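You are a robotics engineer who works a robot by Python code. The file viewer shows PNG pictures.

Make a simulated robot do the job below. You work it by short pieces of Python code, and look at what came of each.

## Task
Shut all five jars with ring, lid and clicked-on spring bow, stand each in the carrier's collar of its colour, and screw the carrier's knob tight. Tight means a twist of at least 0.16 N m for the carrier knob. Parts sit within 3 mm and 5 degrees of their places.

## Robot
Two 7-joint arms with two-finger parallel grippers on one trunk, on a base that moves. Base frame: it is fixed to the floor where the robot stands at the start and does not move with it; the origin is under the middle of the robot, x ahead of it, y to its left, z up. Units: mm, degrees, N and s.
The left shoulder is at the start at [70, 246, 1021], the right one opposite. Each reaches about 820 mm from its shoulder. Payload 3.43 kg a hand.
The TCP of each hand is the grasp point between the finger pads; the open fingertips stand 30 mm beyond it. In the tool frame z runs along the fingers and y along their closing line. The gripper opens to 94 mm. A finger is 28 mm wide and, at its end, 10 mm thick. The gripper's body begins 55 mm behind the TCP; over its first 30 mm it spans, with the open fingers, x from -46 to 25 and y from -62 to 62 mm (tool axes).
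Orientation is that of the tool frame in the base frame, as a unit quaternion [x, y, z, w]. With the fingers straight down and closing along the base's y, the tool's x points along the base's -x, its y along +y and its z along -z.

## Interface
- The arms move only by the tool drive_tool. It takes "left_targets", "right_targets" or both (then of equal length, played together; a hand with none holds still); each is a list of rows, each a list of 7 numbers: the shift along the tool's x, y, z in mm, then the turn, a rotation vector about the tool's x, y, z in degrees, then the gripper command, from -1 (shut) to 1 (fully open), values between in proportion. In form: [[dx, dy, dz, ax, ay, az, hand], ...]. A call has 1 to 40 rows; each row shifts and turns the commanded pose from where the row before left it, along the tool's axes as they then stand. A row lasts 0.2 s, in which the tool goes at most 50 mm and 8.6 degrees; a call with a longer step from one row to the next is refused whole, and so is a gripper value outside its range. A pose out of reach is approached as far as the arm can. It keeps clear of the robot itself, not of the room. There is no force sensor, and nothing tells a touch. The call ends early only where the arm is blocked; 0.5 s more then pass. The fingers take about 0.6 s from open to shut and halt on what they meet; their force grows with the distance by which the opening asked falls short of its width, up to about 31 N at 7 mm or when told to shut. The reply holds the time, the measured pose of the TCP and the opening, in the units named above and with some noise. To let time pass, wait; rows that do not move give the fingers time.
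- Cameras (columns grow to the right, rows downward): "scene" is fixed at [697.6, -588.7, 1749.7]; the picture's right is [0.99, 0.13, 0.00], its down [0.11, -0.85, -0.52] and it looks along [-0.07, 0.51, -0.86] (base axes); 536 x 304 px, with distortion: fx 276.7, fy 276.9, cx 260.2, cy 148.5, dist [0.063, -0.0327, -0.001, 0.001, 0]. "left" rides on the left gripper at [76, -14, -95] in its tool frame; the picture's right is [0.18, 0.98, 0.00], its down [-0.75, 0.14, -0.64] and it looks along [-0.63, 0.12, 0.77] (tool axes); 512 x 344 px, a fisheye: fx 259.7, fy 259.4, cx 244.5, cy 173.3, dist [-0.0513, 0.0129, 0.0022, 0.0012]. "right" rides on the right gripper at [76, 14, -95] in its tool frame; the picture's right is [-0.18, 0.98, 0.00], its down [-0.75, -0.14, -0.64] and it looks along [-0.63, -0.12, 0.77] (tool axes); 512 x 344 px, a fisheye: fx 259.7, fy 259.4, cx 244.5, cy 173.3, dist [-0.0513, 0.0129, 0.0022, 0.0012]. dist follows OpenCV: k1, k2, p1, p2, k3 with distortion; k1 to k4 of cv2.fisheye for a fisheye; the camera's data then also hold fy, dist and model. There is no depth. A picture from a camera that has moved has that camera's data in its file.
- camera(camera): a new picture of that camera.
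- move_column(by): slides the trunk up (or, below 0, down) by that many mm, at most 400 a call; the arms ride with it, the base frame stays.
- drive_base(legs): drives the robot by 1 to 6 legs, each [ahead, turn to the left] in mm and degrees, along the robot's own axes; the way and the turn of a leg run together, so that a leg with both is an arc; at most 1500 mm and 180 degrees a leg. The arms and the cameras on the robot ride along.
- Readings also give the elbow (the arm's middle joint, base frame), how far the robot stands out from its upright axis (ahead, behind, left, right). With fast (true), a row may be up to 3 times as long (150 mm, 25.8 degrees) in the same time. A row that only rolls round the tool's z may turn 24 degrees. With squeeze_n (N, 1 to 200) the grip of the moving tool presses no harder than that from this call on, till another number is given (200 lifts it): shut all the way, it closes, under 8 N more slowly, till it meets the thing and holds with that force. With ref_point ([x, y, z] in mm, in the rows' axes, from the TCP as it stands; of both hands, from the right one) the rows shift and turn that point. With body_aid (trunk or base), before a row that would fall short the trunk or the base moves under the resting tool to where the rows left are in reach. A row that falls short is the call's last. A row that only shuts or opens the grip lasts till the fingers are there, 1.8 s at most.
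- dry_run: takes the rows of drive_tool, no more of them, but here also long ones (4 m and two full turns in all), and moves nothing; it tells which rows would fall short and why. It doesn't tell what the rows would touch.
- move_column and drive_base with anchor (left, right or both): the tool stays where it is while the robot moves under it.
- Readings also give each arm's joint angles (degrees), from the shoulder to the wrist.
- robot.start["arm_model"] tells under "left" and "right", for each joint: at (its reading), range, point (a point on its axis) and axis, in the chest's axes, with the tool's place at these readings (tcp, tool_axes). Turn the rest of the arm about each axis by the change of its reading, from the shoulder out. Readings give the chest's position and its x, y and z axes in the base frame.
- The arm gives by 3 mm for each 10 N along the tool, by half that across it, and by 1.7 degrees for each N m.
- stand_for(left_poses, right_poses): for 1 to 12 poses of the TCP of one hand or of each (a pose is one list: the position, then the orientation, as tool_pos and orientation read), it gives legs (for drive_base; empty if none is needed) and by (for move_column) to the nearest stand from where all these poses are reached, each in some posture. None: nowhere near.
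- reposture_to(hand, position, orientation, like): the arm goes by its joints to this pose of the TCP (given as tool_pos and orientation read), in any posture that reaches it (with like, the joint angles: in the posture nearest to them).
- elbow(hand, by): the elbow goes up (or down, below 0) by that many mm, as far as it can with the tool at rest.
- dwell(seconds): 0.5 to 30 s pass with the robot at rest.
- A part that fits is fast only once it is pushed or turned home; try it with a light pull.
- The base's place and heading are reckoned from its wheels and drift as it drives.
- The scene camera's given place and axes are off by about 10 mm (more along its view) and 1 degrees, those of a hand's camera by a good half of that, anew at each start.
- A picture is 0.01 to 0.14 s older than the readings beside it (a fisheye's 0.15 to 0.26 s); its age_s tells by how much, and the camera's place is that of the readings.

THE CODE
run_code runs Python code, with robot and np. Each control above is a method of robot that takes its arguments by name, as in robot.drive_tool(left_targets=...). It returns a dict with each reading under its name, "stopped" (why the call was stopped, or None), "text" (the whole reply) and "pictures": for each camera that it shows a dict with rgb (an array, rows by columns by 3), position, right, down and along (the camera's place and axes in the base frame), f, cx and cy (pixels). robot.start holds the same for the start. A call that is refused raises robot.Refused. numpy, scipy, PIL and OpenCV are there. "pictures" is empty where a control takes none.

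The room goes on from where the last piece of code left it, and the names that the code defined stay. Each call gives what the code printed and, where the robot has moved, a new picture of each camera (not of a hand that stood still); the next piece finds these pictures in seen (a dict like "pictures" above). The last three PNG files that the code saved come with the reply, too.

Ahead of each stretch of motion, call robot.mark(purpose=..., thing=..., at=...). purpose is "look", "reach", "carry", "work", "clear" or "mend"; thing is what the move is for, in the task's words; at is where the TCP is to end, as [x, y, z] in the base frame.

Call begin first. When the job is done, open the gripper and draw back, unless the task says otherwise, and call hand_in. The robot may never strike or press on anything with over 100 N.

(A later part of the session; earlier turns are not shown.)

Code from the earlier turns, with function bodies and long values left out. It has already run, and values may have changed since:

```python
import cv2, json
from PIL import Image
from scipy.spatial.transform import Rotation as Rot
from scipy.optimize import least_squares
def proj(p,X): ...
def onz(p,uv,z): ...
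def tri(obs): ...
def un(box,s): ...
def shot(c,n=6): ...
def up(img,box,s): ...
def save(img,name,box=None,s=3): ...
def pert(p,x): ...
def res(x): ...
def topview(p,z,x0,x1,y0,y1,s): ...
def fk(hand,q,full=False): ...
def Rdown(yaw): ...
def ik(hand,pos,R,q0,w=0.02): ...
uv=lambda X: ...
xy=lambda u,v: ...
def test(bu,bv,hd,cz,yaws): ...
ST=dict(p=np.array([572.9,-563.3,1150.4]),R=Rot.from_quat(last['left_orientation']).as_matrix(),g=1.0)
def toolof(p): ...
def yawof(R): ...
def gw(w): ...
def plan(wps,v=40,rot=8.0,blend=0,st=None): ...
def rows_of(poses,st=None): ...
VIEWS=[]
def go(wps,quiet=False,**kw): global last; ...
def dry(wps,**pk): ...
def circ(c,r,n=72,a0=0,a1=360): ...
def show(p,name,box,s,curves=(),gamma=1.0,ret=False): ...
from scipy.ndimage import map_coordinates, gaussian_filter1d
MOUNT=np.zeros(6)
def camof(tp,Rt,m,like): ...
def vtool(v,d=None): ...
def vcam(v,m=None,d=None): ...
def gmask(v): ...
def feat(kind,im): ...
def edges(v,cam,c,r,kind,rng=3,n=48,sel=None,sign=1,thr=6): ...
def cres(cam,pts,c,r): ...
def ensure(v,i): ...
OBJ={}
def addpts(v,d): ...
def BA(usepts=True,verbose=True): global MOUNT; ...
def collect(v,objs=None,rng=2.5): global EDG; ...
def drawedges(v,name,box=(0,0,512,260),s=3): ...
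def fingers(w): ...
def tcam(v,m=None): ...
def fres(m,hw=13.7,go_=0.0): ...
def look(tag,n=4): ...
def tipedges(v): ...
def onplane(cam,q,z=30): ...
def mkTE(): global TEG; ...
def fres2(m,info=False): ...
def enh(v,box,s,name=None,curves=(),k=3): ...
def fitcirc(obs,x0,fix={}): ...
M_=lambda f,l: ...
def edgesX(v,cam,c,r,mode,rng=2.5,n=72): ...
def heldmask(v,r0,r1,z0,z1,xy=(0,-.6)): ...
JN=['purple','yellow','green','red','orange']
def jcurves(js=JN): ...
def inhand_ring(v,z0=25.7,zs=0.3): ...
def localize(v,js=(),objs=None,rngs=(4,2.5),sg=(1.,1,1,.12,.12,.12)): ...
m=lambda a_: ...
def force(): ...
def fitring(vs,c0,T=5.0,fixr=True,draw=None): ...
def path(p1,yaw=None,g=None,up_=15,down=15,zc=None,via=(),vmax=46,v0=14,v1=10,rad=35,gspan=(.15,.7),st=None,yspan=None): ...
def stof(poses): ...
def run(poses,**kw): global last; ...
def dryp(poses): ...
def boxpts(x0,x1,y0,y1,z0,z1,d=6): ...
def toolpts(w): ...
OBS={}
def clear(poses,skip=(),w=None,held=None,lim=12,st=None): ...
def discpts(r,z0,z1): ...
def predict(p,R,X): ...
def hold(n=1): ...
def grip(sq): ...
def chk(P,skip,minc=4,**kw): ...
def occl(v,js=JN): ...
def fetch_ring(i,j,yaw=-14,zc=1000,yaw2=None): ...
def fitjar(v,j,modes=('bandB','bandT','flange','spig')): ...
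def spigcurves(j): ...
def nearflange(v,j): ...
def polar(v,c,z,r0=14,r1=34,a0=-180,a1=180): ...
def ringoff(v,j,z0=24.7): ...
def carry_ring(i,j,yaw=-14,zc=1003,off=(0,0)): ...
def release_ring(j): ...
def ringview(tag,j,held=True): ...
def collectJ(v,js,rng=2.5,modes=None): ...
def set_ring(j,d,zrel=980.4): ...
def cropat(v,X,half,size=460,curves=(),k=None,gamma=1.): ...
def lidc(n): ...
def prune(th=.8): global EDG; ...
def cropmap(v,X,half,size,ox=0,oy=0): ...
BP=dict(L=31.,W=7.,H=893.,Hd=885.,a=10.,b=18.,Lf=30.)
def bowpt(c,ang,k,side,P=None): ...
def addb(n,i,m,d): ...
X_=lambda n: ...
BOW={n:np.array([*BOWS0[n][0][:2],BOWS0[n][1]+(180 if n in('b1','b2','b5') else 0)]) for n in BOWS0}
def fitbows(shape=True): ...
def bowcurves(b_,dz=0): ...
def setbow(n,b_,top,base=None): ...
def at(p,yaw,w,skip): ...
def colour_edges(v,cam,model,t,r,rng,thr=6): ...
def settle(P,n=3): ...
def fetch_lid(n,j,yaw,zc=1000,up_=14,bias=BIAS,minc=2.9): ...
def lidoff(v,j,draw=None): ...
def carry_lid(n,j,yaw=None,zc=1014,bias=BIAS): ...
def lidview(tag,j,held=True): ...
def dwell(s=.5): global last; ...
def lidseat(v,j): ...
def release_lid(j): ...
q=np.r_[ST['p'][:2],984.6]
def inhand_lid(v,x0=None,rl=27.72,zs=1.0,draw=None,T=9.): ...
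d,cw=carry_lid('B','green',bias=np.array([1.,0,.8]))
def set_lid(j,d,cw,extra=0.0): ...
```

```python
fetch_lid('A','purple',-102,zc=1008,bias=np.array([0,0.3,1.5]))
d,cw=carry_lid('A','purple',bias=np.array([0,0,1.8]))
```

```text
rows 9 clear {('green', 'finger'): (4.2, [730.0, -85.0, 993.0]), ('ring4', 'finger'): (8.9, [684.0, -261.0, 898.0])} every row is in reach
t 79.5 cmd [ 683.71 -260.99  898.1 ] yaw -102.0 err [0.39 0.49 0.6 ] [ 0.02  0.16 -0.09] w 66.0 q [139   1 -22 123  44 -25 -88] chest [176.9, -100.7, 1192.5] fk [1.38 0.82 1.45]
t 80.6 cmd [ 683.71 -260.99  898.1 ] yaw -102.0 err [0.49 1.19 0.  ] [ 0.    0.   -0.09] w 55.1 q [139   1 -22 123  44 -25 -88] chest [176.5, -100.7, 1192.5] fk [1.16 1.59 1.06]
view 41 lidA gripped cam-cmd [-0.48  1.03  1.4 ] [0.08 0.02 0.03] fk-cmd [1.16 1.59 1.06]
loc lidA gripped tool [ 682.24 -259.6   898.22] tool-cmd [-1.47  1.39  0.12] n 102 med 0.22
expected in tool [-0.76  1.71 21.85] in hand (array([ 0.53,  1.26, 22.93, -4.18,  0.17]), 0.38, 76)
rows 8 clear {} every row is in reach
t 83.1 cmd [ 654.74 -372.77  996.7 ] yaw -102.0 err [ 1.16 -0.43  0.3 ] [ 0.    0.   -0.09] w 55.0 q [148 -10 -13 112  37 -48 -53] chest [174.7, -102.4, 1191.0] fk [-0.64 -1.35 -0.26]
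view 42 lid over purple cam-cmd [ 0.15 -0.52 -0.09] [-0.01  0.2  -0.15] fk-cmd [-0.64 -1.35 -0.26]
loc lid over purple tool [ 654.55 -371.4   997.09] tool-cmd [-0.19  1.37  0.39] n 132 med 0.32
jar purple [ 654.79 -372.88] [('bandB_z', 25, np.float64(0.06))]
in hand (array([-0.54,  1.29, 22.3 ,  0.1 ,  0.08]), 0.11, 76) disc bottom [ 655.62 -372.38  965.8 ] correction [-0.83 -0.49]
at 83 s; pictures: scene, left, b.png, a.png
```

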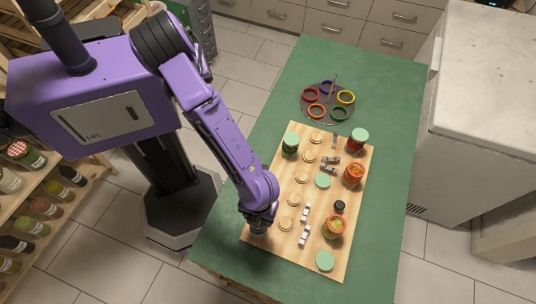

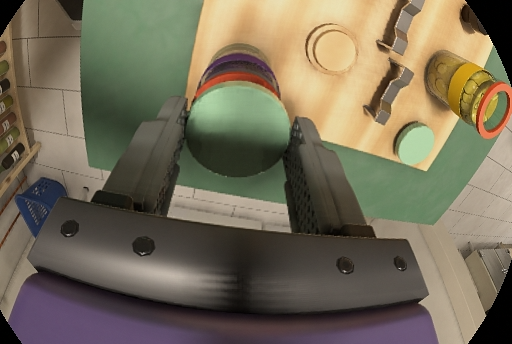

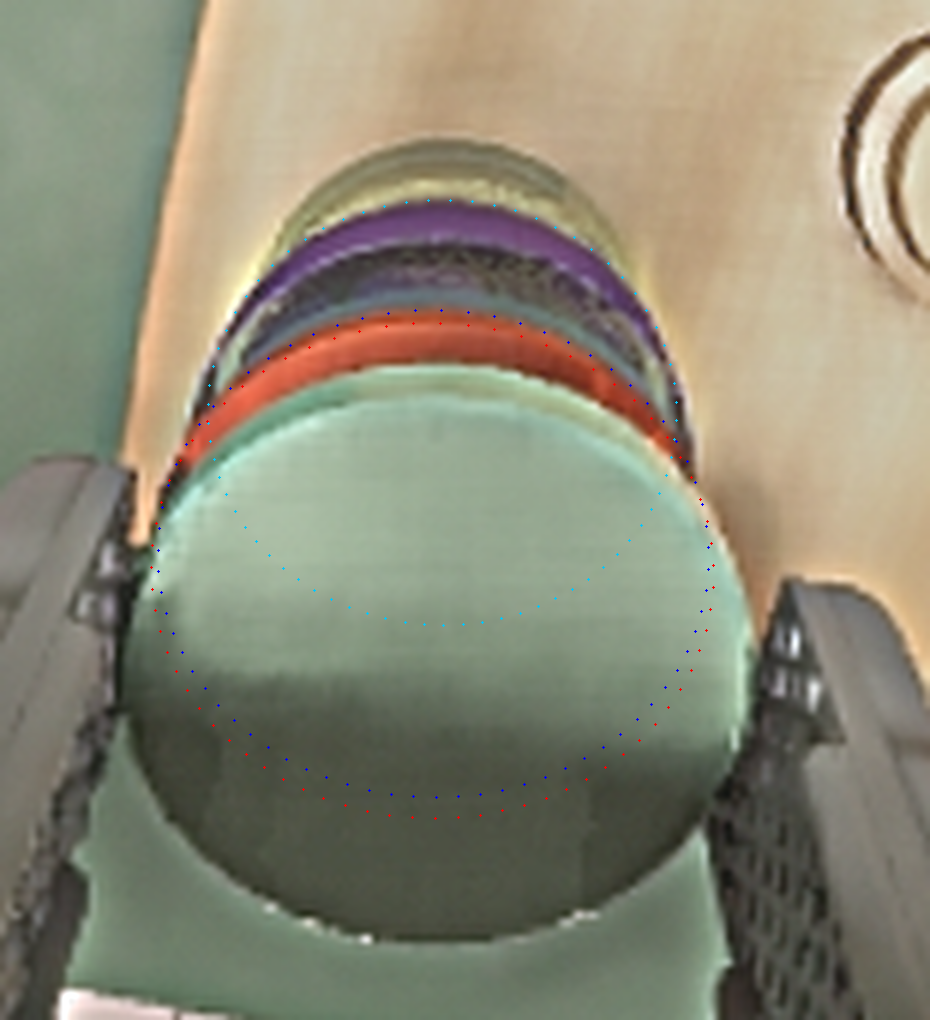

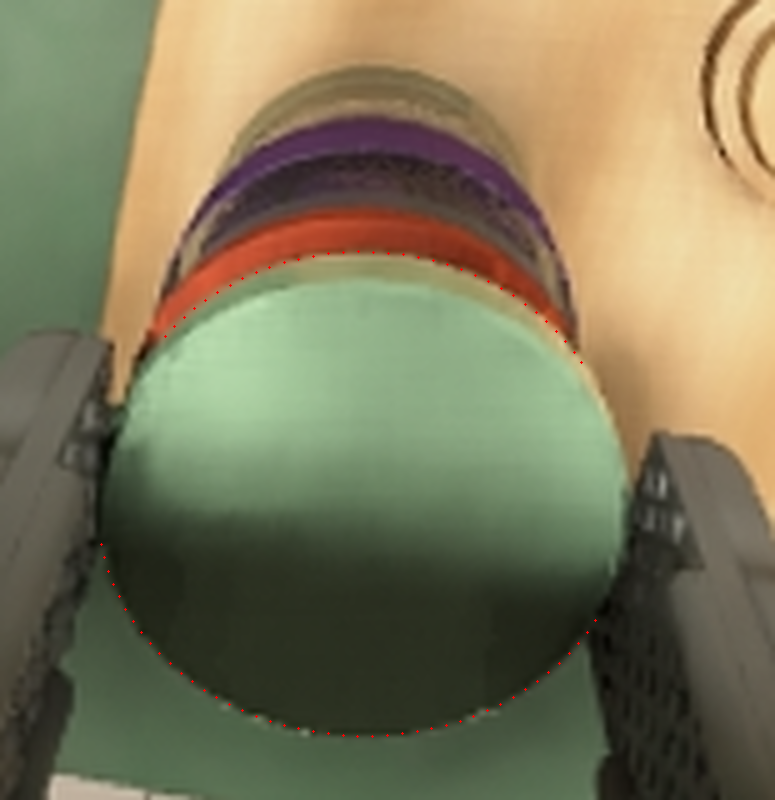

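```python
set_lid('purple',d,cw,0)
v=VIEWS[-1]
Image.fromarray(np.hstack([cropat(v,[*BOW[n][:2],880],48,700,bowcurves(BOW[n]),gamma=.8) for n in('b1','b2')])).save('b.png')
```

```text
t 84.5 cmd [ 653.91 -373.26  984.2 ] err [ 0.09 -1.14  0.3 ] rot [ 0.    0.   -0.09] w 55.0 q [147 -10 -13 112  37 -46 -54] cz 1191.0
view 43 lid down purple cam-cmd [-0.76 -0.38  1.37] [0.03 0.05 0.01] fk-cmd [-0.83 -1.01  0.25]
loc lid down purple tool [ 653.29 -372.88  984.71] tool-cmd [-0.62  0.38  0.51] n 159 med 0.3
in hand (array([-0.52,  1.33, 22.41, -0.03,  0.08]), 0.23, 77) disc bottom [ 654.43 -373.81  953.3 ] correction [0.35 0.94]
t 85.7 cmd [ 653.91 -373.26  984.2 ] err [ 0.09 -1.24  0.2 ] rot [ 0.    0.   -0.09] w 66.2 q [147 -10 -13 112  37 -46 -54] cz 1191.0
view 44 lidded purple cam-cmd [-0.76 -0.47  1.25] [0.03 0.05 0.01] fk-cmd [-0.58 -1.69  0.65]
loc lidded purple tool [ 653.26 -372.88  984.49] tool-cmd [-0.65  0.38  0.29] n 159 med 0.3
lid top [ 654.28 -373.28  961.09] off [-0.51 -0.4 ] tilt [0.15 0.13] (0.36, 78)
at 86 s; pictures: scene, left, a.png, b.png
```

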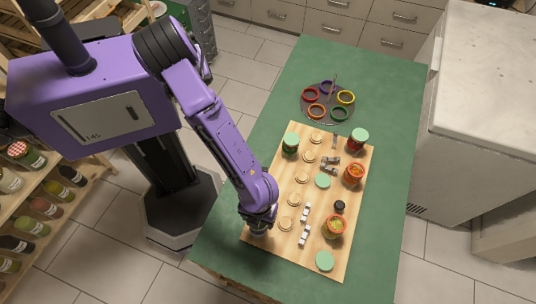

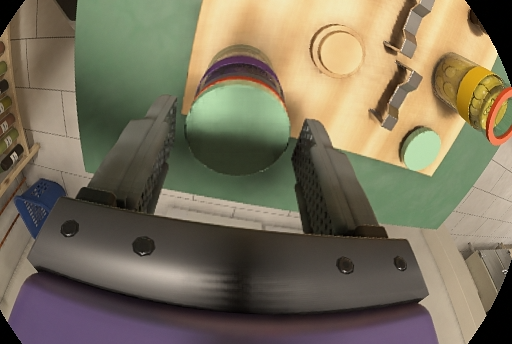

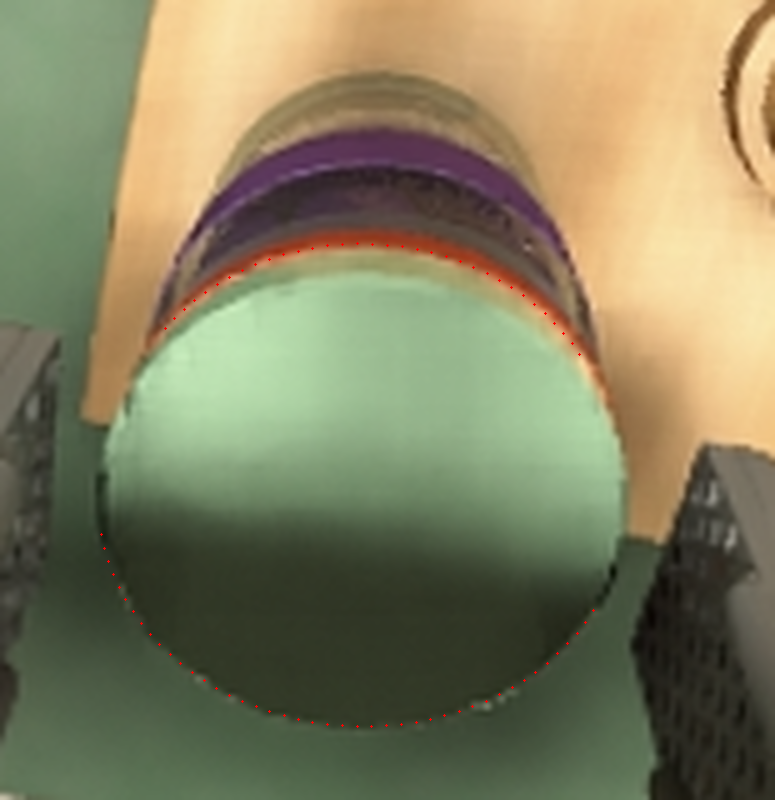

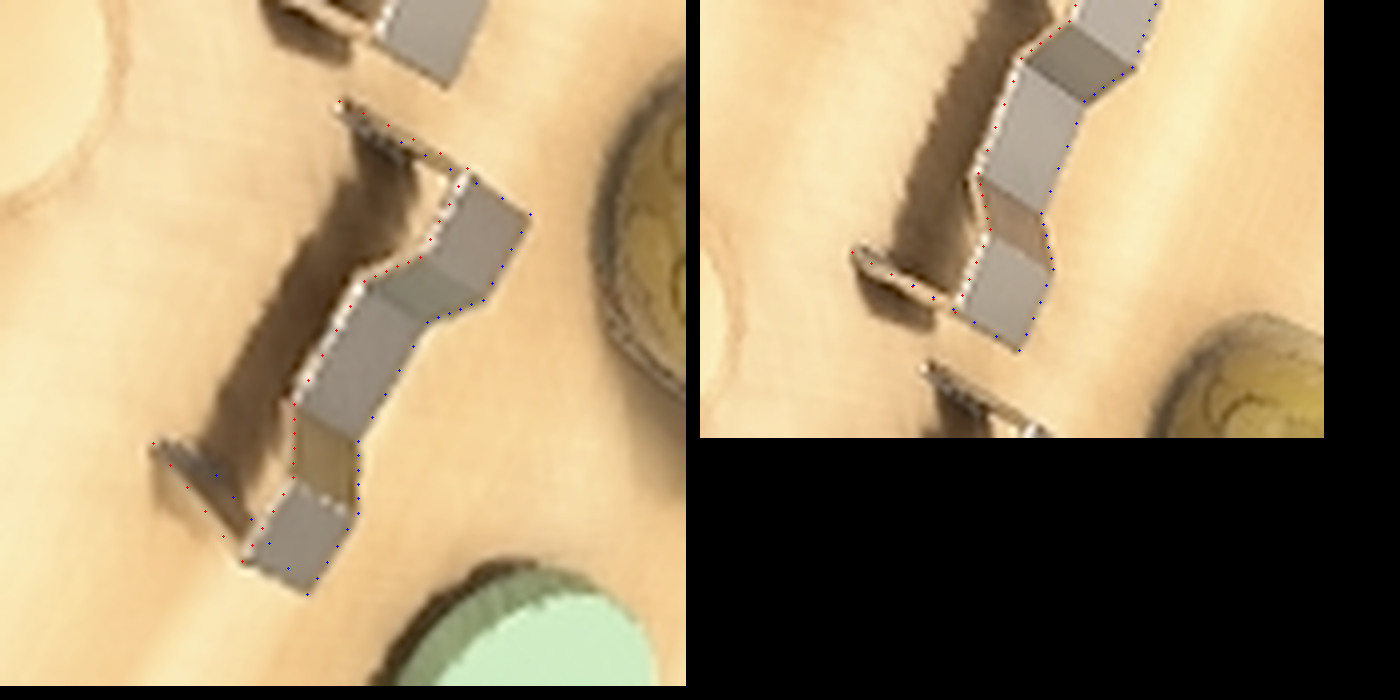

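```python
def sideview(v,b_,side,s0=-38,s1=38,z0=852,z1=897,k=18):
    cam=vcam(v);e=np.array([np.cos(np.radians(b_[2])),np.sin(np.radians(b_[2]))]);n=np.array([-e[1],e[0]])
    Sx,Z=np.meshgrid(np.arange(s0,s1,1/k),np.arange(z1,z0,-1/k));XY=b_[:2]+Sx.reshape(-1,1)*e+side*BP['W']*n
    q=proj(cam,np.c_[XY,Z.ravel()]).astype(np.float32);im=cv2.remap(v['rgb'],q[:,0].reshape(Z.shape),q[:,1].reshape(Z.shape),cv2.INTER_LANCZOS4)
    for s in(-31,-27.7,0,27.7,31):im[::10,int((s-s0)*k)]=(0,0,255)
    for z in(858.6,863,883,891):im[int((z1-z)*k),::10]=(0,0,255)
    return im
Image.fromarray(np.vstack([sideview(VIEWS[19],BOW['b2'],1),sideview(VIEWS[12],BOW['b2'],1)])).save('a.png')
Image.fromarray(np.vstack([sideview(VIEWS[3],BOW['b1'],1),sideview(VIEWS[4],BOW['b2'],1)])).save('b.png')
```

```text
at 86 s; pictures: a.png, b.png
```

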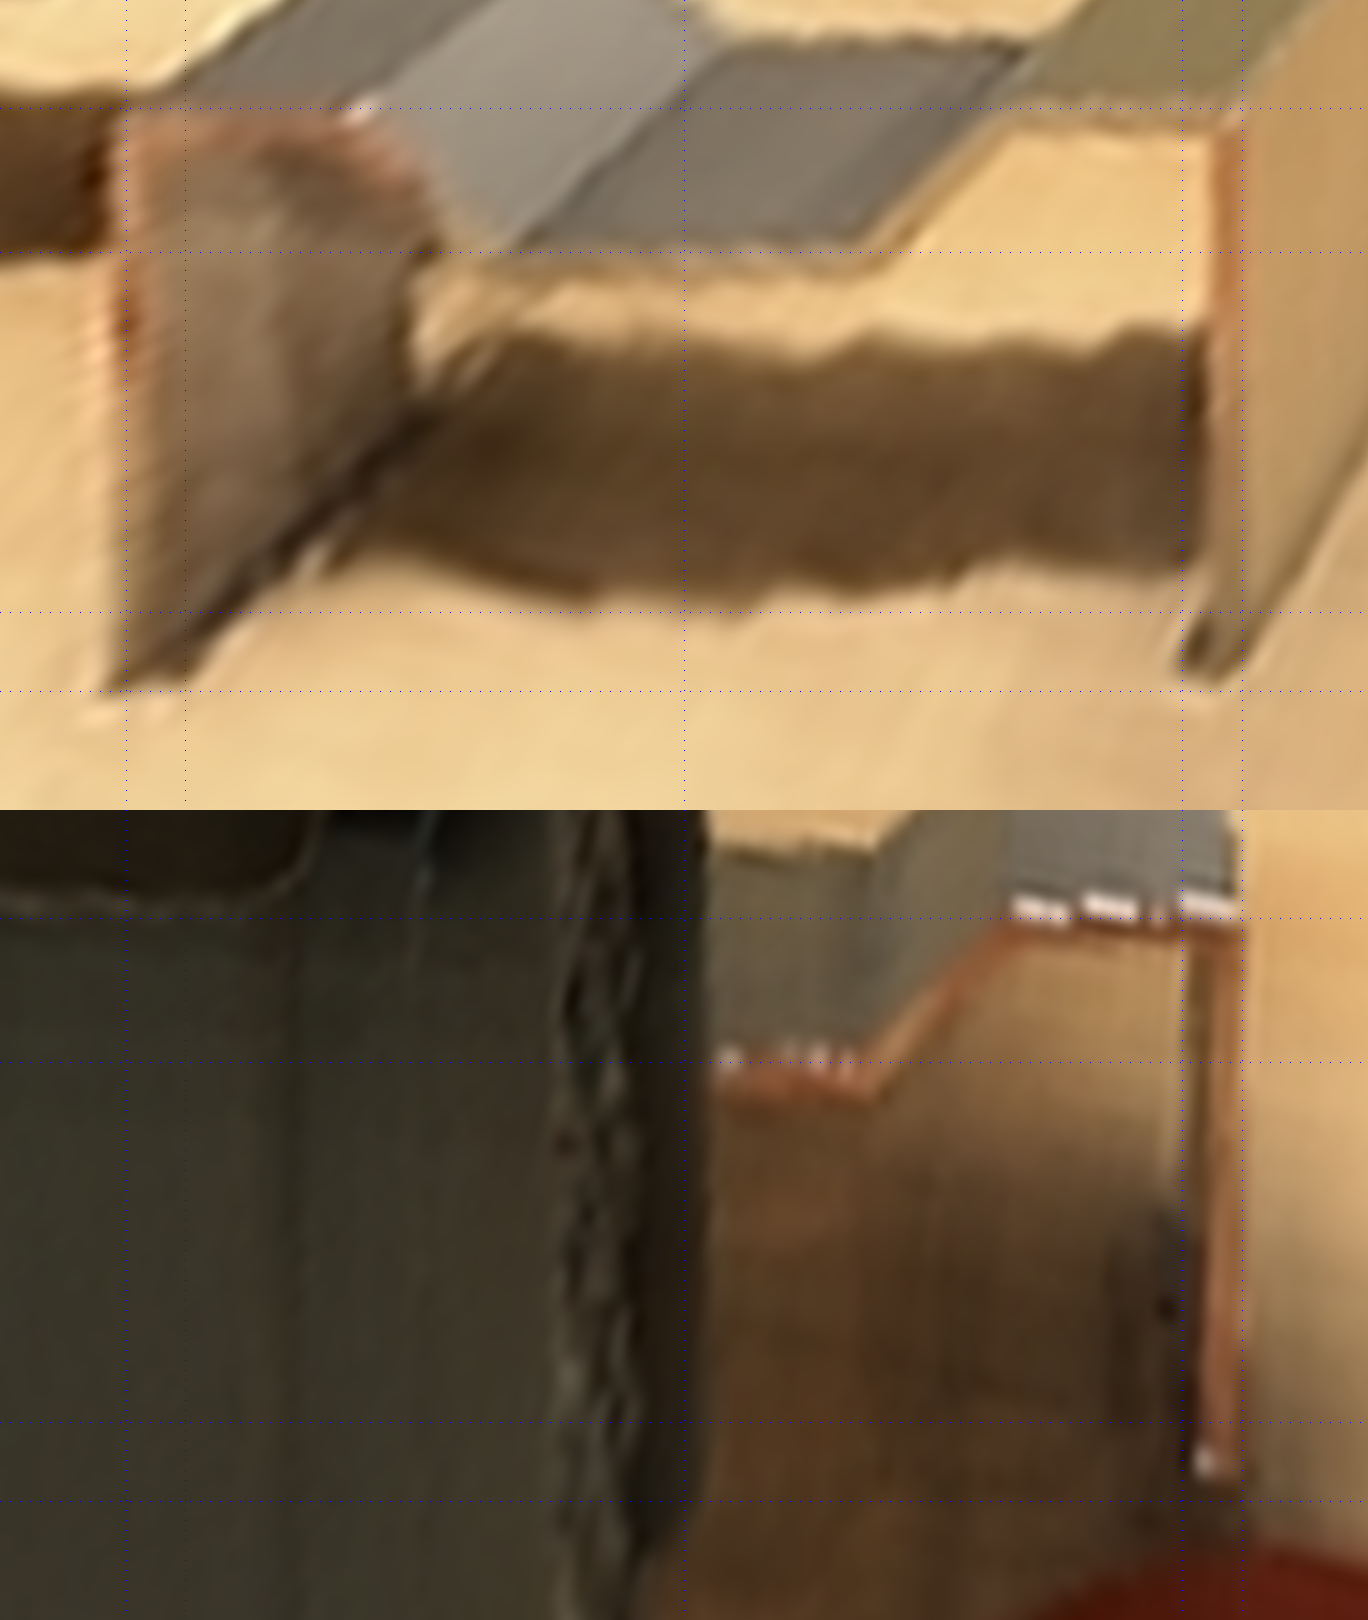

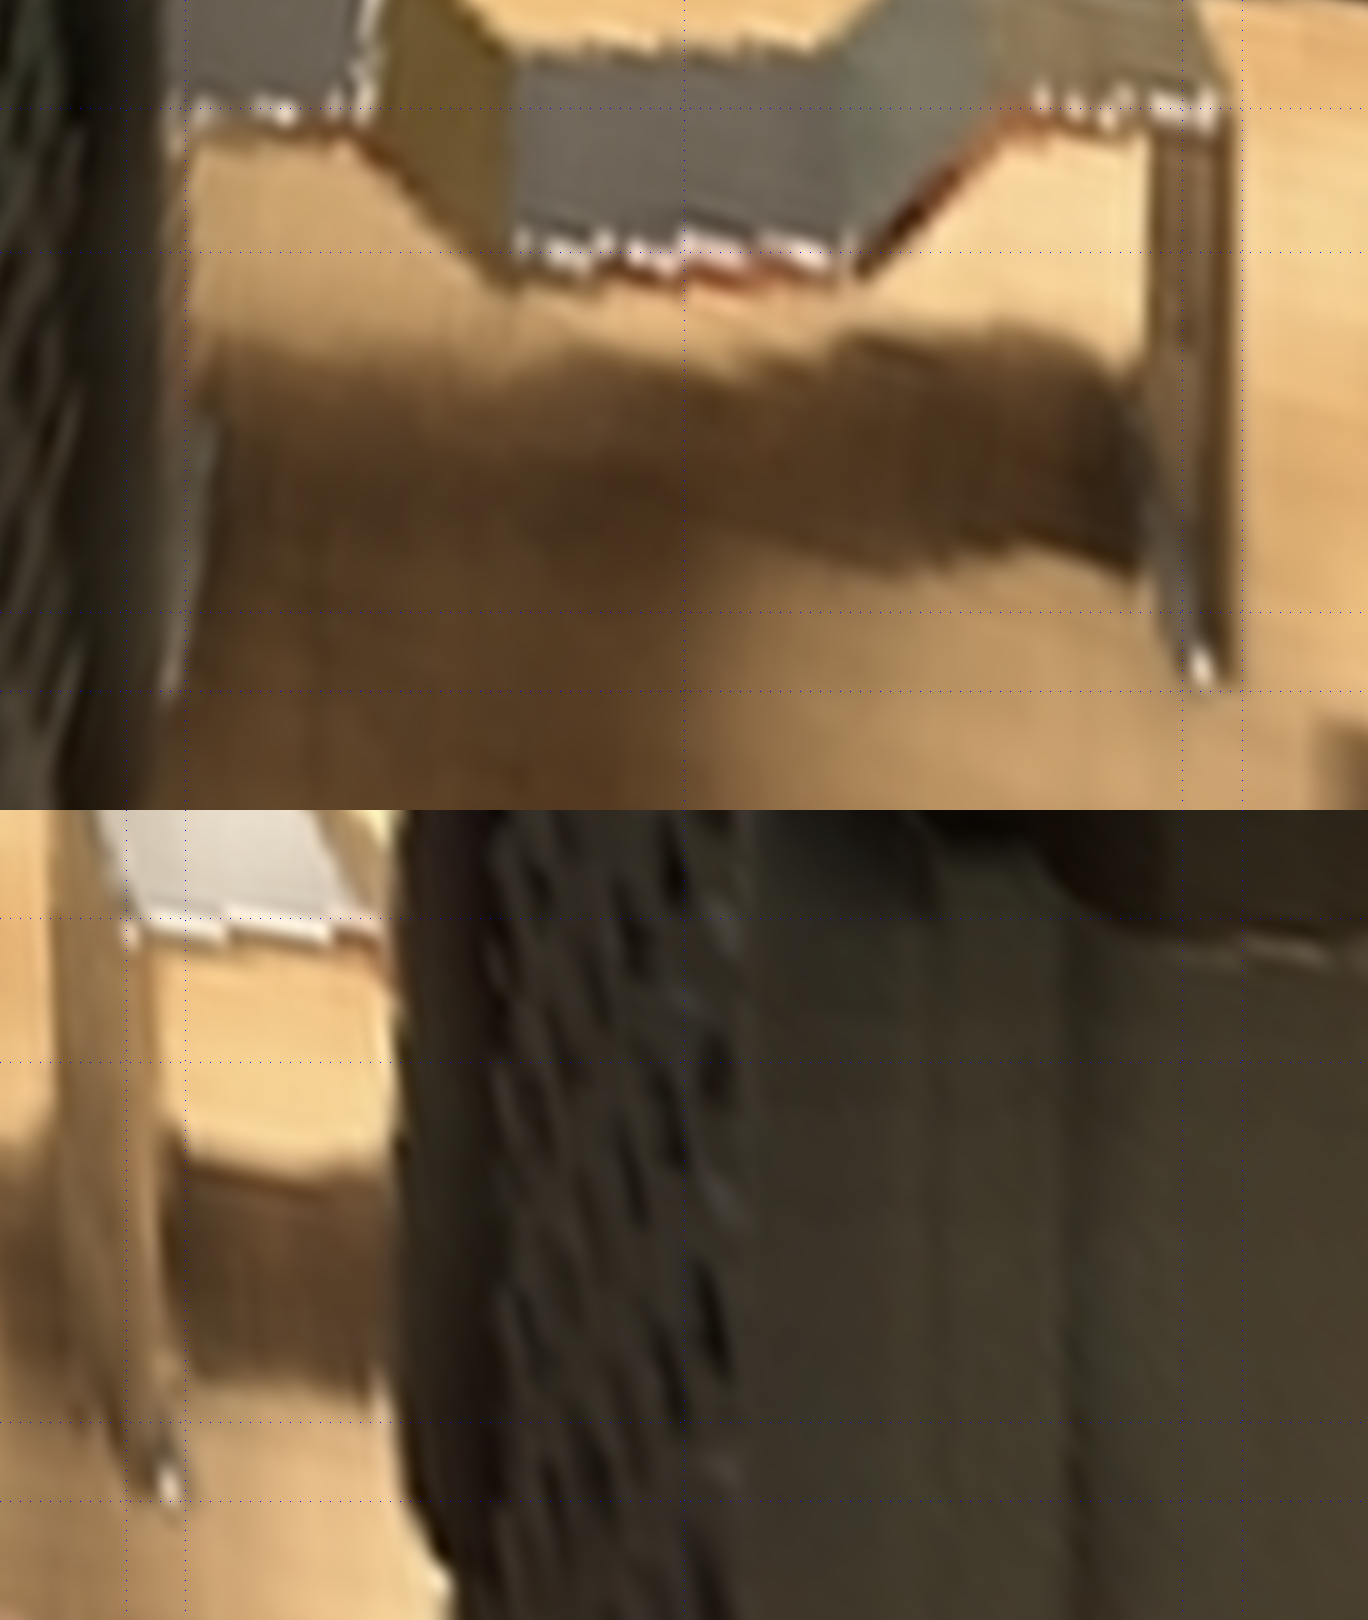

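```python
def reach_bow(n,j,yaw,zc=1004,bias=(0,0,0),w=24,minc=2.9,lat=0.,up_=14):
    R=Rdown(yaw);tgt=np.r_[BOW[n][:2],912.2]-np.array(bias)-R@[0,1.0-lat,0]
    robot.mark(purpose="reach",thing="spring bow for the %s jar"%j,at=tgt.tolist())
    P=path(tgt,yaw,gw(w),up_=up_,down=30,zc=zc,rad=30,v1=6,yspan=(up_+4,-65),gspan=(.2,.65));chk(P,[k for k in OBS if k.startswith(n)],minc=minc);run(settle(P,2))
    v=look(n+' astride',4);occl(v);localize(v,JN);tp,Rt=vtool(v);print('bow dip top in tool',Rt.T@(np.r_[BOW[n][:2],BP['Hd']]-tp))
    show(vcam(v),'a.png',(170,30,310,240),5,bowcurves(BOW[n]),gamma=.7);return v
v=reach_bow('b1','purple',BOW['b1'][2]-180,bias=(-.3,.7,0.1))
```

```text
rows 8 clear {('purple', 'finger'): (2.5, [657.0, -373.0, 992.0])} every row is in reach
Traceback (most recent call last):
  File "code61", line 8, in <module>
    v=reach_bow('b1','purple',BOW['b1'][2]-180,bias=(-.3,.7,0.1))
  File "code61", line 5, in reach_bow
    P=path(tgt,yaw,gw(w),up_=up_,down=30,zc=zc,rad=30,v1=6,yspan=(up_+4,-65),gspan=(.2,.65));chk(P,[k for k in OBS if k.startswith(n)],minc=minc);run(settle(P,2))
                                                                                             ~~~^^^^^^^^^^^^^^^^^^^^^^^^^^^^^^^^^^^^^^^^^^^^^^^^^
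  File "code36", line 7, in chk
    assert d=='every row is in reach' and all(v[0]>=minc for v in c_.values())
           ^^^^^^^^^^^^^^^^^^^^^^^^^^^^^^^^^^^^^^^^^^^^^^^^^^^^^^^^^^^^^^^^^^^
AssertionError
at 86 s; pictures: scene
```

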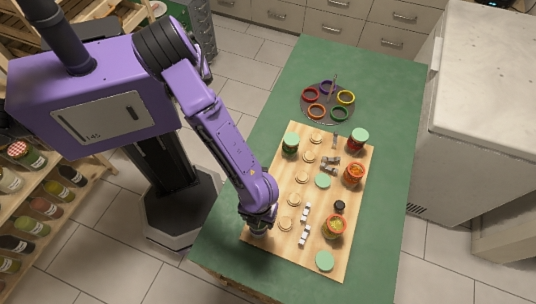

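```python
v=reach_bow('b1','purple',BOW['b1'][2]-180,zc=1010,up_=22,bias=(-.3,.7,0.1))
```

```text
rows 8 clear {('purple', 'finger'): (4.6, [655.0, -373.0, 994.0])} every row is in reach
t 88.3 cmd [ 797.27 -378.16  912.1 ] yaw -109.8 err [0.03 1.46 1.4 ] [ 0.19  0.13 -0.13] w 24.7 q [124   8 -19  83  30 -50 -65] chest [176.8, -101.0, 1191.3] fk [0.43 0.95 0.34]
view 45 b1 astride cam-cmd [0.47 0.81 0.77] [0.1  0.03 0.08] fk-cmd [0.43 0.95 0.34]
loc b1 astride tool [ 794.98 -376.44  912.69] tool-cmd [-2.28  1.72  0.59] n 117 med 0.37
bow dip top in tool [-0.16  3.17 29.63]
at 88 s; pictures: scene, left, a.png
```

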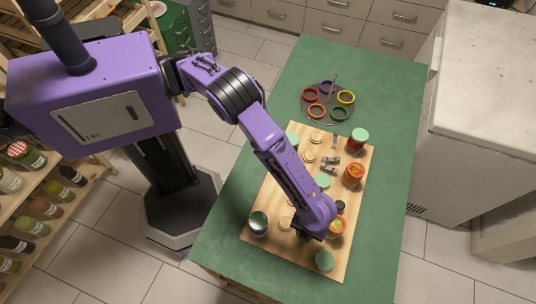

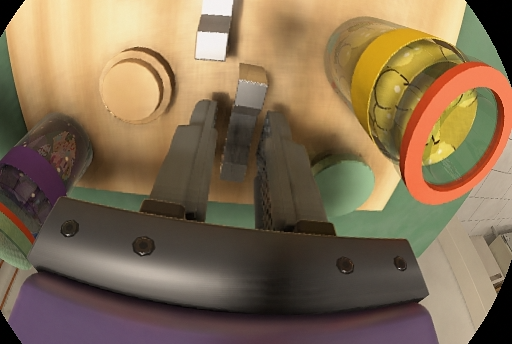

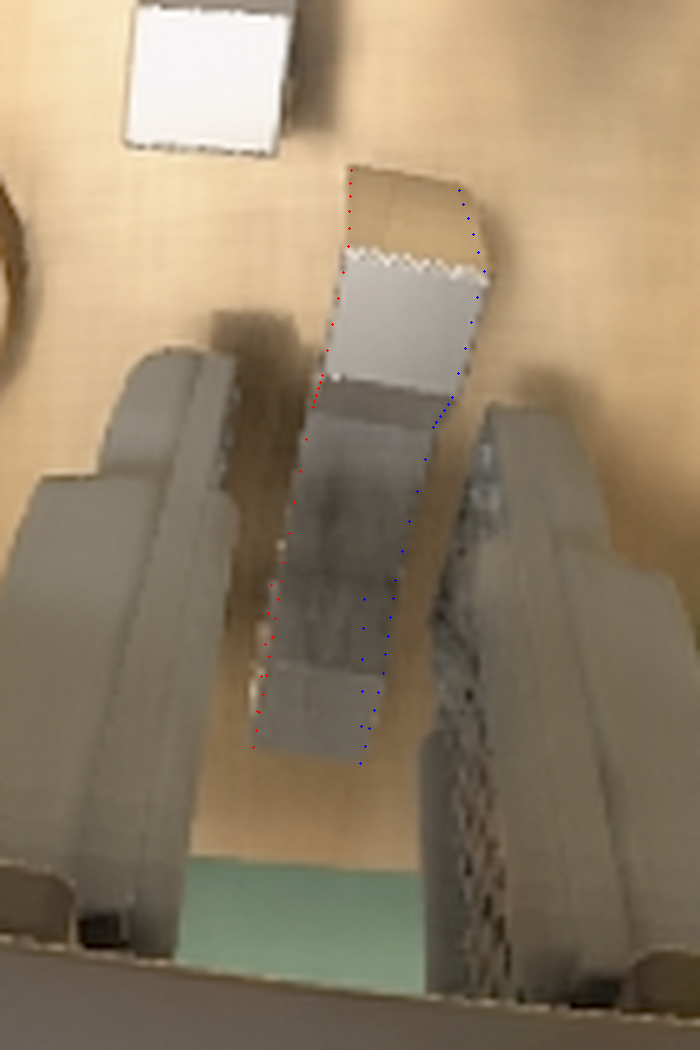

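```python
mkTE();print([(e[0],e[1],e[2]) for e in TEG if e[2]<60]);fres2(MOUNT,True)
q=ST['p']+ST['R']@[0,2.0,0.6];go([(q,None,gw(21))]);grip(200)
v=look('b1 gripped',4);v['held']='bow';occl(v);localize(v,JN);tp,Rt=vtool(v);print('bow dip top in tool',Rt.T@(np.r_[BOW['b1'][:2],BP['Hd']]-tp))
show(vcam(v),'a.png',(190,40,300,200),6,bowcurves(BOW['b1']),gamma=.7)
```

```text
[(-1, 'end', 24.7), (1, 'end', 24.7)]
gap 1.7555357470817727 [ 0.93  0.97  0.99  0.79  0.72  0.81  0.74  0.92  0.97  0.95  0.76  0.74  0.79  0.75 -3.06 -3.1   0.86  0.89 -1.71 -1.9   0.97  1.02 -1.66 -1.73  1.07  1.03  1.07  1.15
 -1.83 -2.04  0.85  0.85 -1.75 -1.98  0.93  1.01 -1.78 -2.11  0.87  0.97 -1.95 -1.91  0.82  0.82  0.73  0.75] near x 13.703564387779823 0.21073260829780927 far x [-13.97 -13.48]
t 89.1 cmd [ 799.15 -378.84  911.5 ] err [ 0.15 -0.16 -1.1 ] rot [ 0.22  0.29 -0.13] w 20.4 q [124   8 -19  82  30 -50 -65] cz 1191.3
t 89.7 cmd [ 799.15 -378.84  911.5 ] yaw -109.8 err [-0.45  1.64  1.4 ] [ 0.22  0.29 -0.13] w 13.3 q [124   8 -19  82  30 -50 -65] chest [176.7, -101.1, 1191.3] fk [0.94 0.35 0.65]
view 46 b1 gripped cam-cmd [-1.44 -0.3   0.89] [ 0.03  0.15 -0.01] fk-cmd [0.94 0.35 0.65]
loc b1 gripped tool [ 797.27 -377.56  911.74] tool-cmd [-1.88  1.28  0.24] n 121 med 0.36
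bow dip top in tool [ 0.14  0.69 28.68]
at 90 s; pictures: scene, left, a.png
```

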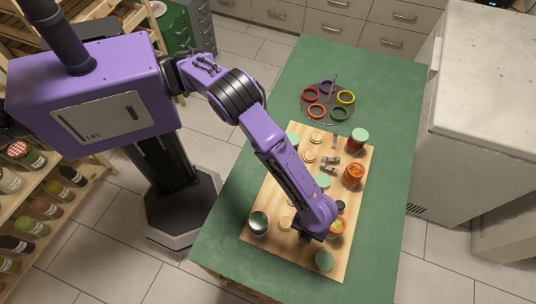

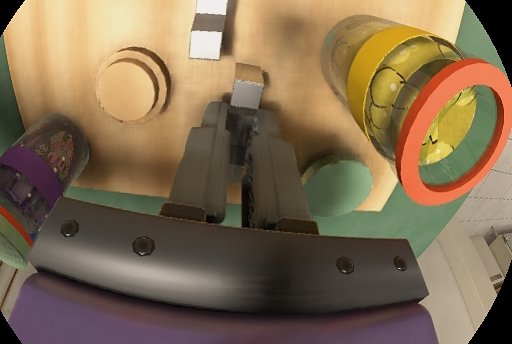

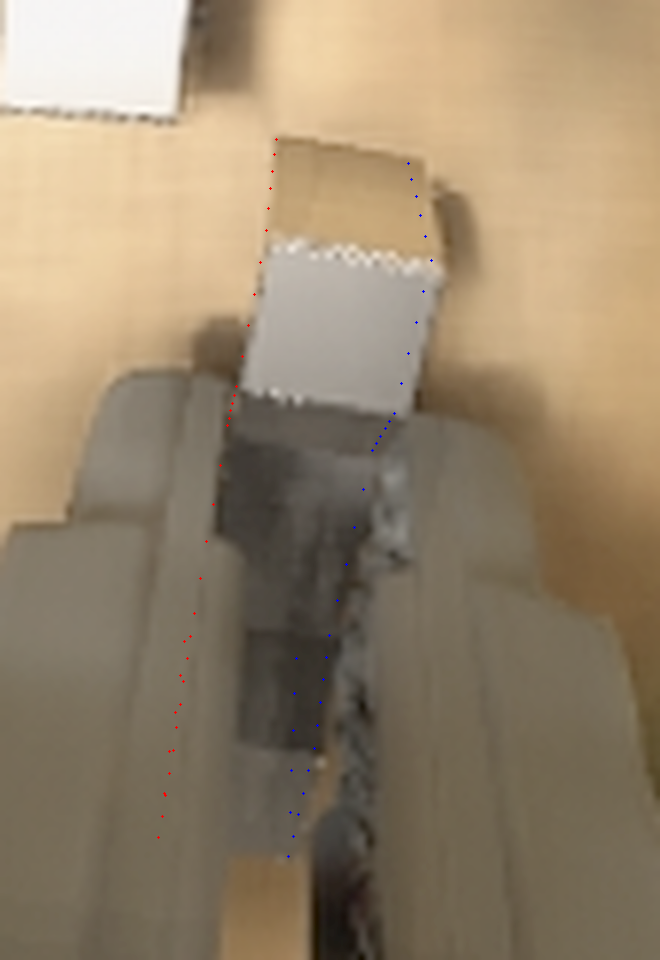

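```python
def line_edges(v,cam,A_,B_,n,rng,thr=5):
    im=v['rgb'].astype(float);s=np.arange(-rng-1,rng+1.01,.25);a_,b_=proj(cam,[A_,B_]);T=(b_-a_)/np.linalg.norm(b_-a_);N=np.array([T[1],-T[0]]);out=[]
    for f_ in np.linspace(0,1,n):
        q=proj(cam,np.array(A_)*(1-f_)+np.array(B_)*f_)[0];P=q+s[:,None]*N
        C=np.stack([np.mean([map_coordinates(im[...,k],(P+t*T)[:,::-1].T,order=1) for t in(-1.6,-.8,0,.8,1.6)],0) for k in range(3)],1)
        g=np.linalg.norm(gaussian_filter1d(C,2.8,order=1,axis=0),axis=1)*4;j=4+np.argmax(g[4:-4])
        if g[j]<thr or g[j]<g[j-1] or g[j]<g[j+1]:continue
        out.append((f_,q+N*(s[j]+.125*(g[j-1]-g[j+1])/(g[j-1]-2*g[j]+g[j+1]-1e-9)),N))
    return out
BL=[((30.5,-4.5,24.4),(30.5,4.5,24.4),6,1),((30.9,-4.5,-7.9),(30.9,4.5,-7.9),6,.3),((17.3,-4,-7.9),(17.3,4,-7.9),5,1),((-30.9,1,-7.9),(-30.9,5,-7.9),4,1),((-17.3,1,-7.9),(-17.3,4.5,-7.9),3,1),
    ((28,-6.6,-7.9),(20,-6.6,-7.9),5,.7),((28,6.6,-7.9),(20,6.6,-7.9),5,.7),((30.8,-6.6,2),(30.6,-6.6,20),4,.5),((30.8,6.6,2),(30.6,6.6,20),4,.5)]
def inhand_bow(v,x0=(0,1.3,28.8,0,0),draw=None,zs=.5):
    cam=tcam(v);x=np.array(x0,float);z0=x[2]
    tf=lambda x,P:np.array(P)@Rot.from_euler('yx',x[3:5],degrees=True).as_matrix().T+x[:3]
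    for rng in(3,1.8):
        O=[(np.array(A_)*(1-f_)+np.array(B_)*f_,q,N,w,i) for i,(A_,B_,n,w) in enumerate(BL) for f_,q,N in line_edges(v,cam,tf(x,A_),tf(x,B_),n,rng)]
        P=np.array([o[0] for o in O]);Q=np.array([o[1] for o in O]);N=np.array([o[2] for o in O]);W=np.array([o[3] for o in O]);I=np.array([o[4] for o in O])
        g=least_squares(lambda x:np.r_[np.sum((proj(cam,tf(x,P))-Q)*N,1)*W,(x[2]-z0)/zs*.5,x[3]*.4,x[4]*.7],x,loss='soft_l1',f_scale=.3);x=g.x
    if draw:show(cam,draw,(180,25,310,195),6,[np.vstack([tf(x,np.linspace(A_,B_,n)) for A_,B_,n,w in BL])],gamma=.75)
    return x,[round(float(np.mean(g.fun[:len(I)][I==i]/W[I==i])),1) if (I==i).any() else None for i in range(len(BL))]
print(inhand_bow(VIEWS[45],(0,3.2,29.6,0,0)),inhand_bow(VIEWS[46]))
BOWH=np.vstack([boxpts(-31,31,-6,8,21,30,5),boxpts(27,31,-6,8,30,53,4),boxpts(-31,-27,-6,8,30,53,4)])
def bowmask(v):
    cam=tcam(v);M=np.zeros((344,512),np.uint8);cv2.fillConvexPoly(M,cv2.convexHull(proj(cam,BOWH*[1.03,1.15,1]).round().astype(np.int32)),1);v['mask']=M>0;v.pop('gm',None)
def lid_on_jar(v,j,draw=None):
    """centre of the seated lid, from its top edge, height held near 961.5"""
    cam=vcam(v);c_=np.r_[OBJ['J'+j],961.6];d=cam['position']-c_;a0=np.arctan2(d[1],d[0]);gm=gmask(v)
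    mk=lambda c_:(lambda t,r:np.c_[c_[0]+r*np.cos(t),c_[1]+r*np.sin(t),c_[2]-9*(np.cos(t-a0)>.3)])
    t=a0+np.radians(np.r_[np.linspace(-60,60,40),np.linspace(95,265,50)])
    for rng in(3,2,1.5):
        o=colour_edges(v,cam,mk(c_),t,27.72,rng);q=o[:,1:3].round().astype(int);o=o[~cv2.dilate(gm.astype(np.uint8),np.ones((5,5),np.uint8))[q[:,1],q[:,0]].astype(bool)]
        g=least_squares(lambda c_:np.r_[np.sum((proj(cam,mk(c_)(o[:,0],27.72))-o[:,1:3])*o[:,3:5],1),(c_[2]-961.6)*1.5],c_,loss='soft_l1',f_scale=.3);c_=g.x
    print('lid',c_,'off jar',c_[:2]-OBJ['J'+j],len(o),np.median(np.abs(g.fun)).round(2));return c_,mk(c_)(t,27.72)
def bowoff(v,j,z0=28.8):
    x,r=inhand_bow(v,(0,1.3,z0,0,0));tp,Rt=vtool(v);Rb=Rot.from_euler('yx',x[3:5],degrees=True).as_matrix()
    feet=tp+Rt@(x[:3]+Rb@[0,0,24.4]);c_,crv=lid_on_jar(v,j);tg=(c_[:2]+OBJ['J'+j])/2;d=tg-feet[:2]
    print('bow in hand',x,r,'feet centre',feet,'correction',d,'in tool',ST['R'].T@np.r_[d,0])
    show(vcam(v),'a.png',(170,20,320,195),6,[crv,np.vstack([tp+(np.linspace(A_,B_,n)@Rb.T+x[:3])@Rt.T for A_,B_,n,w in BL])],gamma=.75);return d,feet,x
def carry_bow(n,j,yaw=None,zc=1030,bias=(0,0,0),z0=28.8):
    R=ST['R'] if yaw is None else Rdown(yaw);tgt=np.r_[OBJ['J'+j],1019.]-np.array(bias)-R@[0,1.3,0]
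    for k in[k for k in OBS if k.startswith(n)]:del OBS[k]
    robot.mark(purpose="carry",thing="spring bow onto the %s jar"%j,at=[tgt[0],tgt[1],992.])
    P=path(tgt,yaw,None,up_=50,down=9,zc=zc,rad=30,v1=7,yspan=(100,-9));chk(P,[],w=13.3,held=BOWH,minc=2.5);run(settle(P,3))
    v=look('bow over '+j,6);v['held']='bow';bowmask(v);occl(v);localize(v,[k for k in JN if k!=j]);fitjar(v,j,('bandB',));return bowoff(v,j,z0)
for j in('red','green','purple'):OBS[j]=(*OBJ['J'+j],28.2,962.)
d,feet,xb=carry_bow('b1','purple',bias=(-.4,.8,.3))
```

```text
(array([ 0.01,  3.15, 29.29, -0.01, -0.11]), [0.0, 0.1, -0.1, -0.2, 0.6, 0.4, -0.2, -0.5, 1.0]) (array([ 0.12,  1.3 , 28.1 ,  0.2 ,  0.11]), [0.0, 0.1, -0.1, -0.2, 0.5, 0.3, -0.1, -0.7, 0.9])
rows 8 clear {('purple', 'held'): (3.7, [654.0, -373.0, 1019.0])} every row is in reach
t 92.1 cmd [ 653.97 -373.24 1018.7 ] yaw -109.8 err [0.03 1.04 1.7 ] [ 0.22  0.29 -0.13] w 13.3 q [152  -9 -12 112  34 -51 -57] chest [176.5, -100.9, 1190.9] fk [1.02 0.76 0.4 ]
view 47 bow over purple cam-cmd [0.32 0.72 0.32] [0.01 0.13 0.16] fk-cmd [1.02 0.76 0.4 ]
loc bow over purple tool [ 653.56 -371.11 1019.19] tool-cmd [-0.4   2.13  0.49] n 133 med 0.28
jar purple [ 654.71 -372.81] [('bandB_z', 25, np.float64(0.01))]
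lid [ 654.52 -372.77  961.58] off jar [-0.19  0.04] 22 0.14
bow in hand [ 0.16  1.34 28.14  0.08  0.1 ] [0.0, 0.6, -0.1, -0.1, 0.3, 0.8, -0.8, -0.9, 0.6] feet centre [ 654.59 -371.76  966.65] correction [ 0.02 -1.02] in tool [-0.96  0.36  0.  ]
at 92 s; pictures: scene, left, a.png
```

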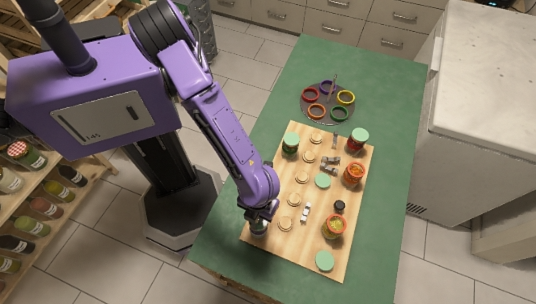

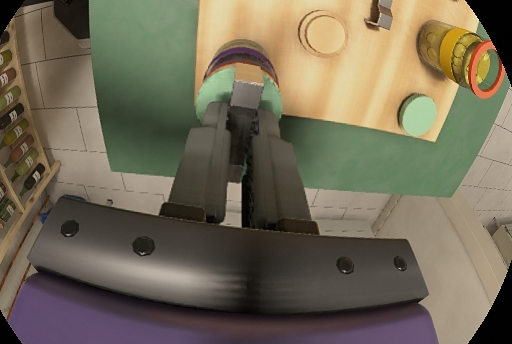

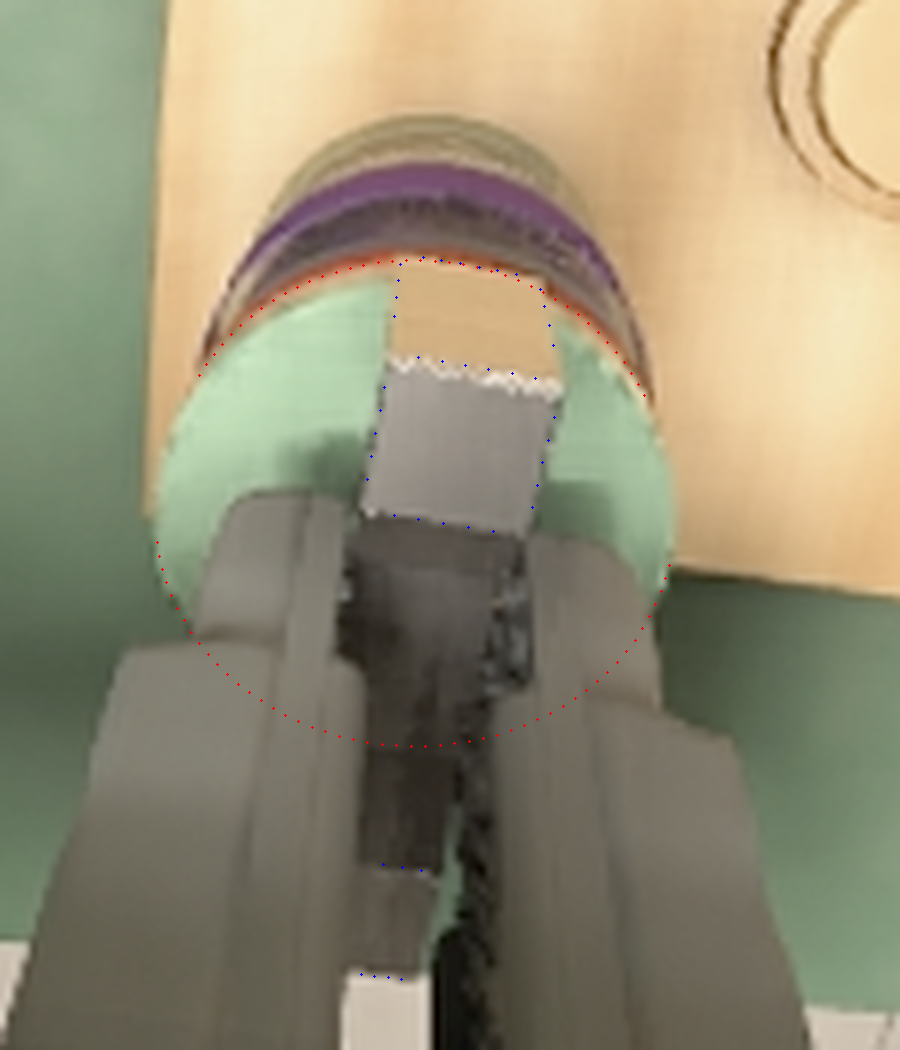

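```python
def bowview(tag,j):
    v=look(tag,4);v['held']='bow';bowmask(v);occl(v);tp,Rt=localize(v,[k for k in JN if k!=j],rngs=(5,3,2));jo=OBJ['J'+j].copy();fitjar(v,j,('bandB',));print('jar moved',OBJ['J'+j]-jo)
    x,r=inhand_bow(v,zs=1.5);print('bow in hand',x,r,'dip top z',(tp+Rt@x[:3])[2].round(2));return v
q=np.r_[ST['p'][:2]+d,1008.5];go([(q+[0,0,7],None,None),(q,None,None,3.5),(q,None,None),(q,None,None),(q,None,None)])
v=bowview('bow started','purple');show(vcam(v),'a.png',(170,20,320,195),6,gamma=.75)
```

```text
t 93.3 cmd [ 653.98 -374.26 1008.5 ] err [0.12 0.16 0.  ] rot [ 0.22  0.29 -0.13] w 13.3 q [150  -9 -12 112  34 -50 -57] cz 1190.9
view 48 bow started cam-cmd [-0.26 -0.91 -0.47] [0.02 0.22 0.01] fk-cmd [ 0.59  0.43 -1.14]
loc bow started tool [ 653.32 -372.53 1008.21] tool-cmd [-0.67  1.73 -0.29] n 132 med 0.29
jar purple [ 654.91 -372.83] [('bandB_z', 25, np.float64(0.01))]
jar moved [ 0.21 -0.03]
bow in hand [ 0.23  1.2  27.99  0.06  0.05] [0.1, 0.1, -0.1, -0.2, 0.3, 0.8, -1.0, -0.8, 0.7] dip top z 980.22
at 93 s; pictures: scene, left, a.png
```

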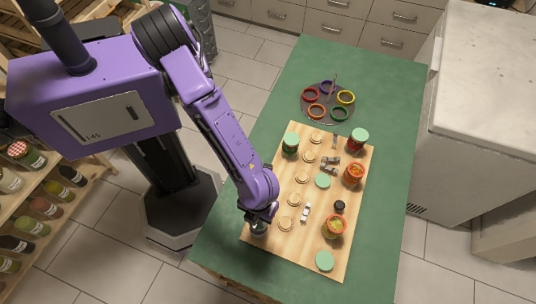

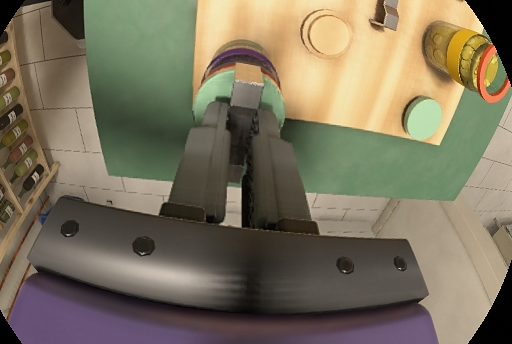

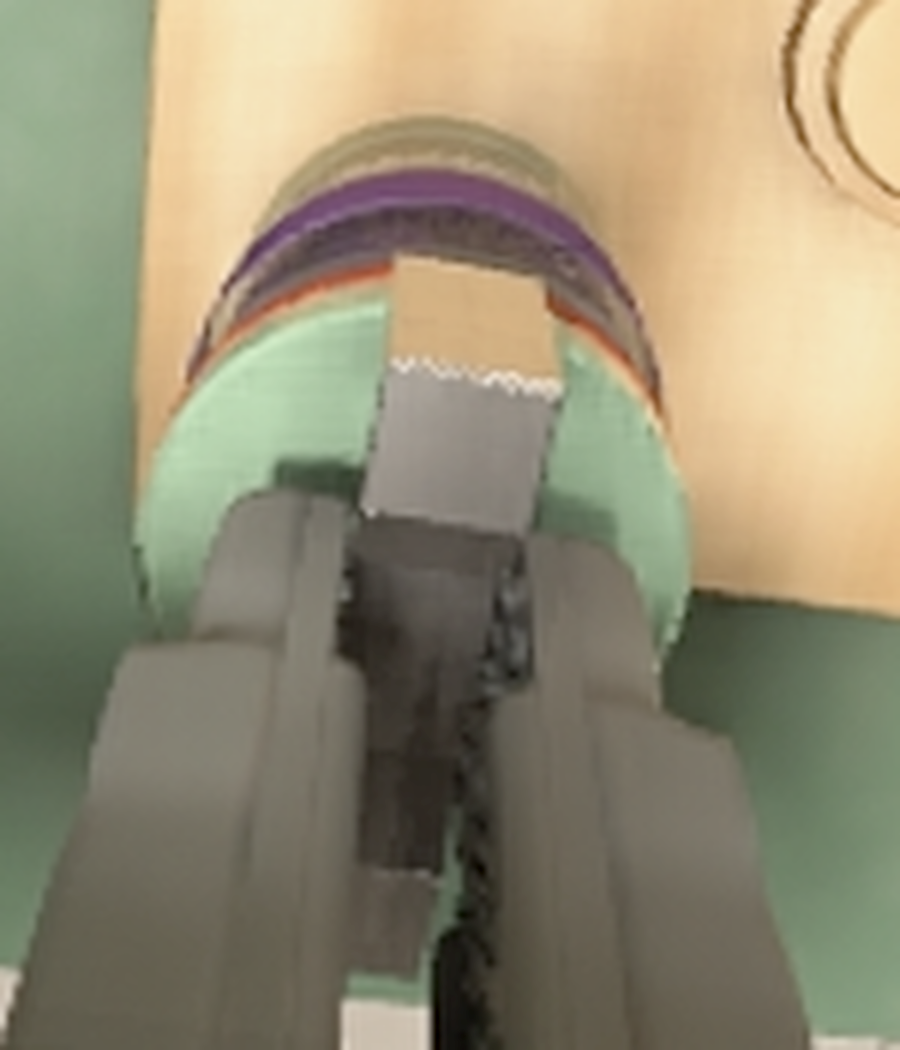

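```python
robot.mark(purpose="work",thing="press the spring bow home on the purple jar",at=[*ST['p'][:2].tolist(),991.8])
q=np.r_[ST['p'][:2],985.8];go([(q+[0,0,8],None,None,5),(q,None,None,2.7),(q,None,None),(q,None,None),(q,None,None)]);print(force())
v=bowview('bow pressed','purple');show(vcam(v),'a.png',(170,20,320,195),6,gamma=.75)
```

```text
t 95.2 cmd [ 653.98 -374.26  985.8 ] err [1.22 1.36 7.5 ] rot [-0.16  0.03  0.03] w 13.3 q [148  -8 -12 112  33 -47 -59] cz 1191.5
(array([ 175.8,  -99.9, 1191.5]), array([2.06, 1.28, 7.34]))
view 49 bow pressed cam-cmd [0.28 1.69 6.97] [-0.21 -0.08  0.11] fk-cmd [2.06 1.28 7.34]
loc bow pressed tool [ 653.84 -371.84  993.12] tool-cmd [-0.14  2.42  7.32] n 128 med 0.23
jar purple [ 654.79 -373.11] [('bandB_z', 25, np.float64(-0.04))]
jar moved [-0.13 -0.28]
bow in hand [ 0.17  1.18 27.98  0.46  0.05] [0.1, 0.1, -0.0, -0.2, 0.2, 1.1, -1.3, -0.6, 0.6] dip top z 965.14
at 95 s; pictures: scene, left, a.png
```

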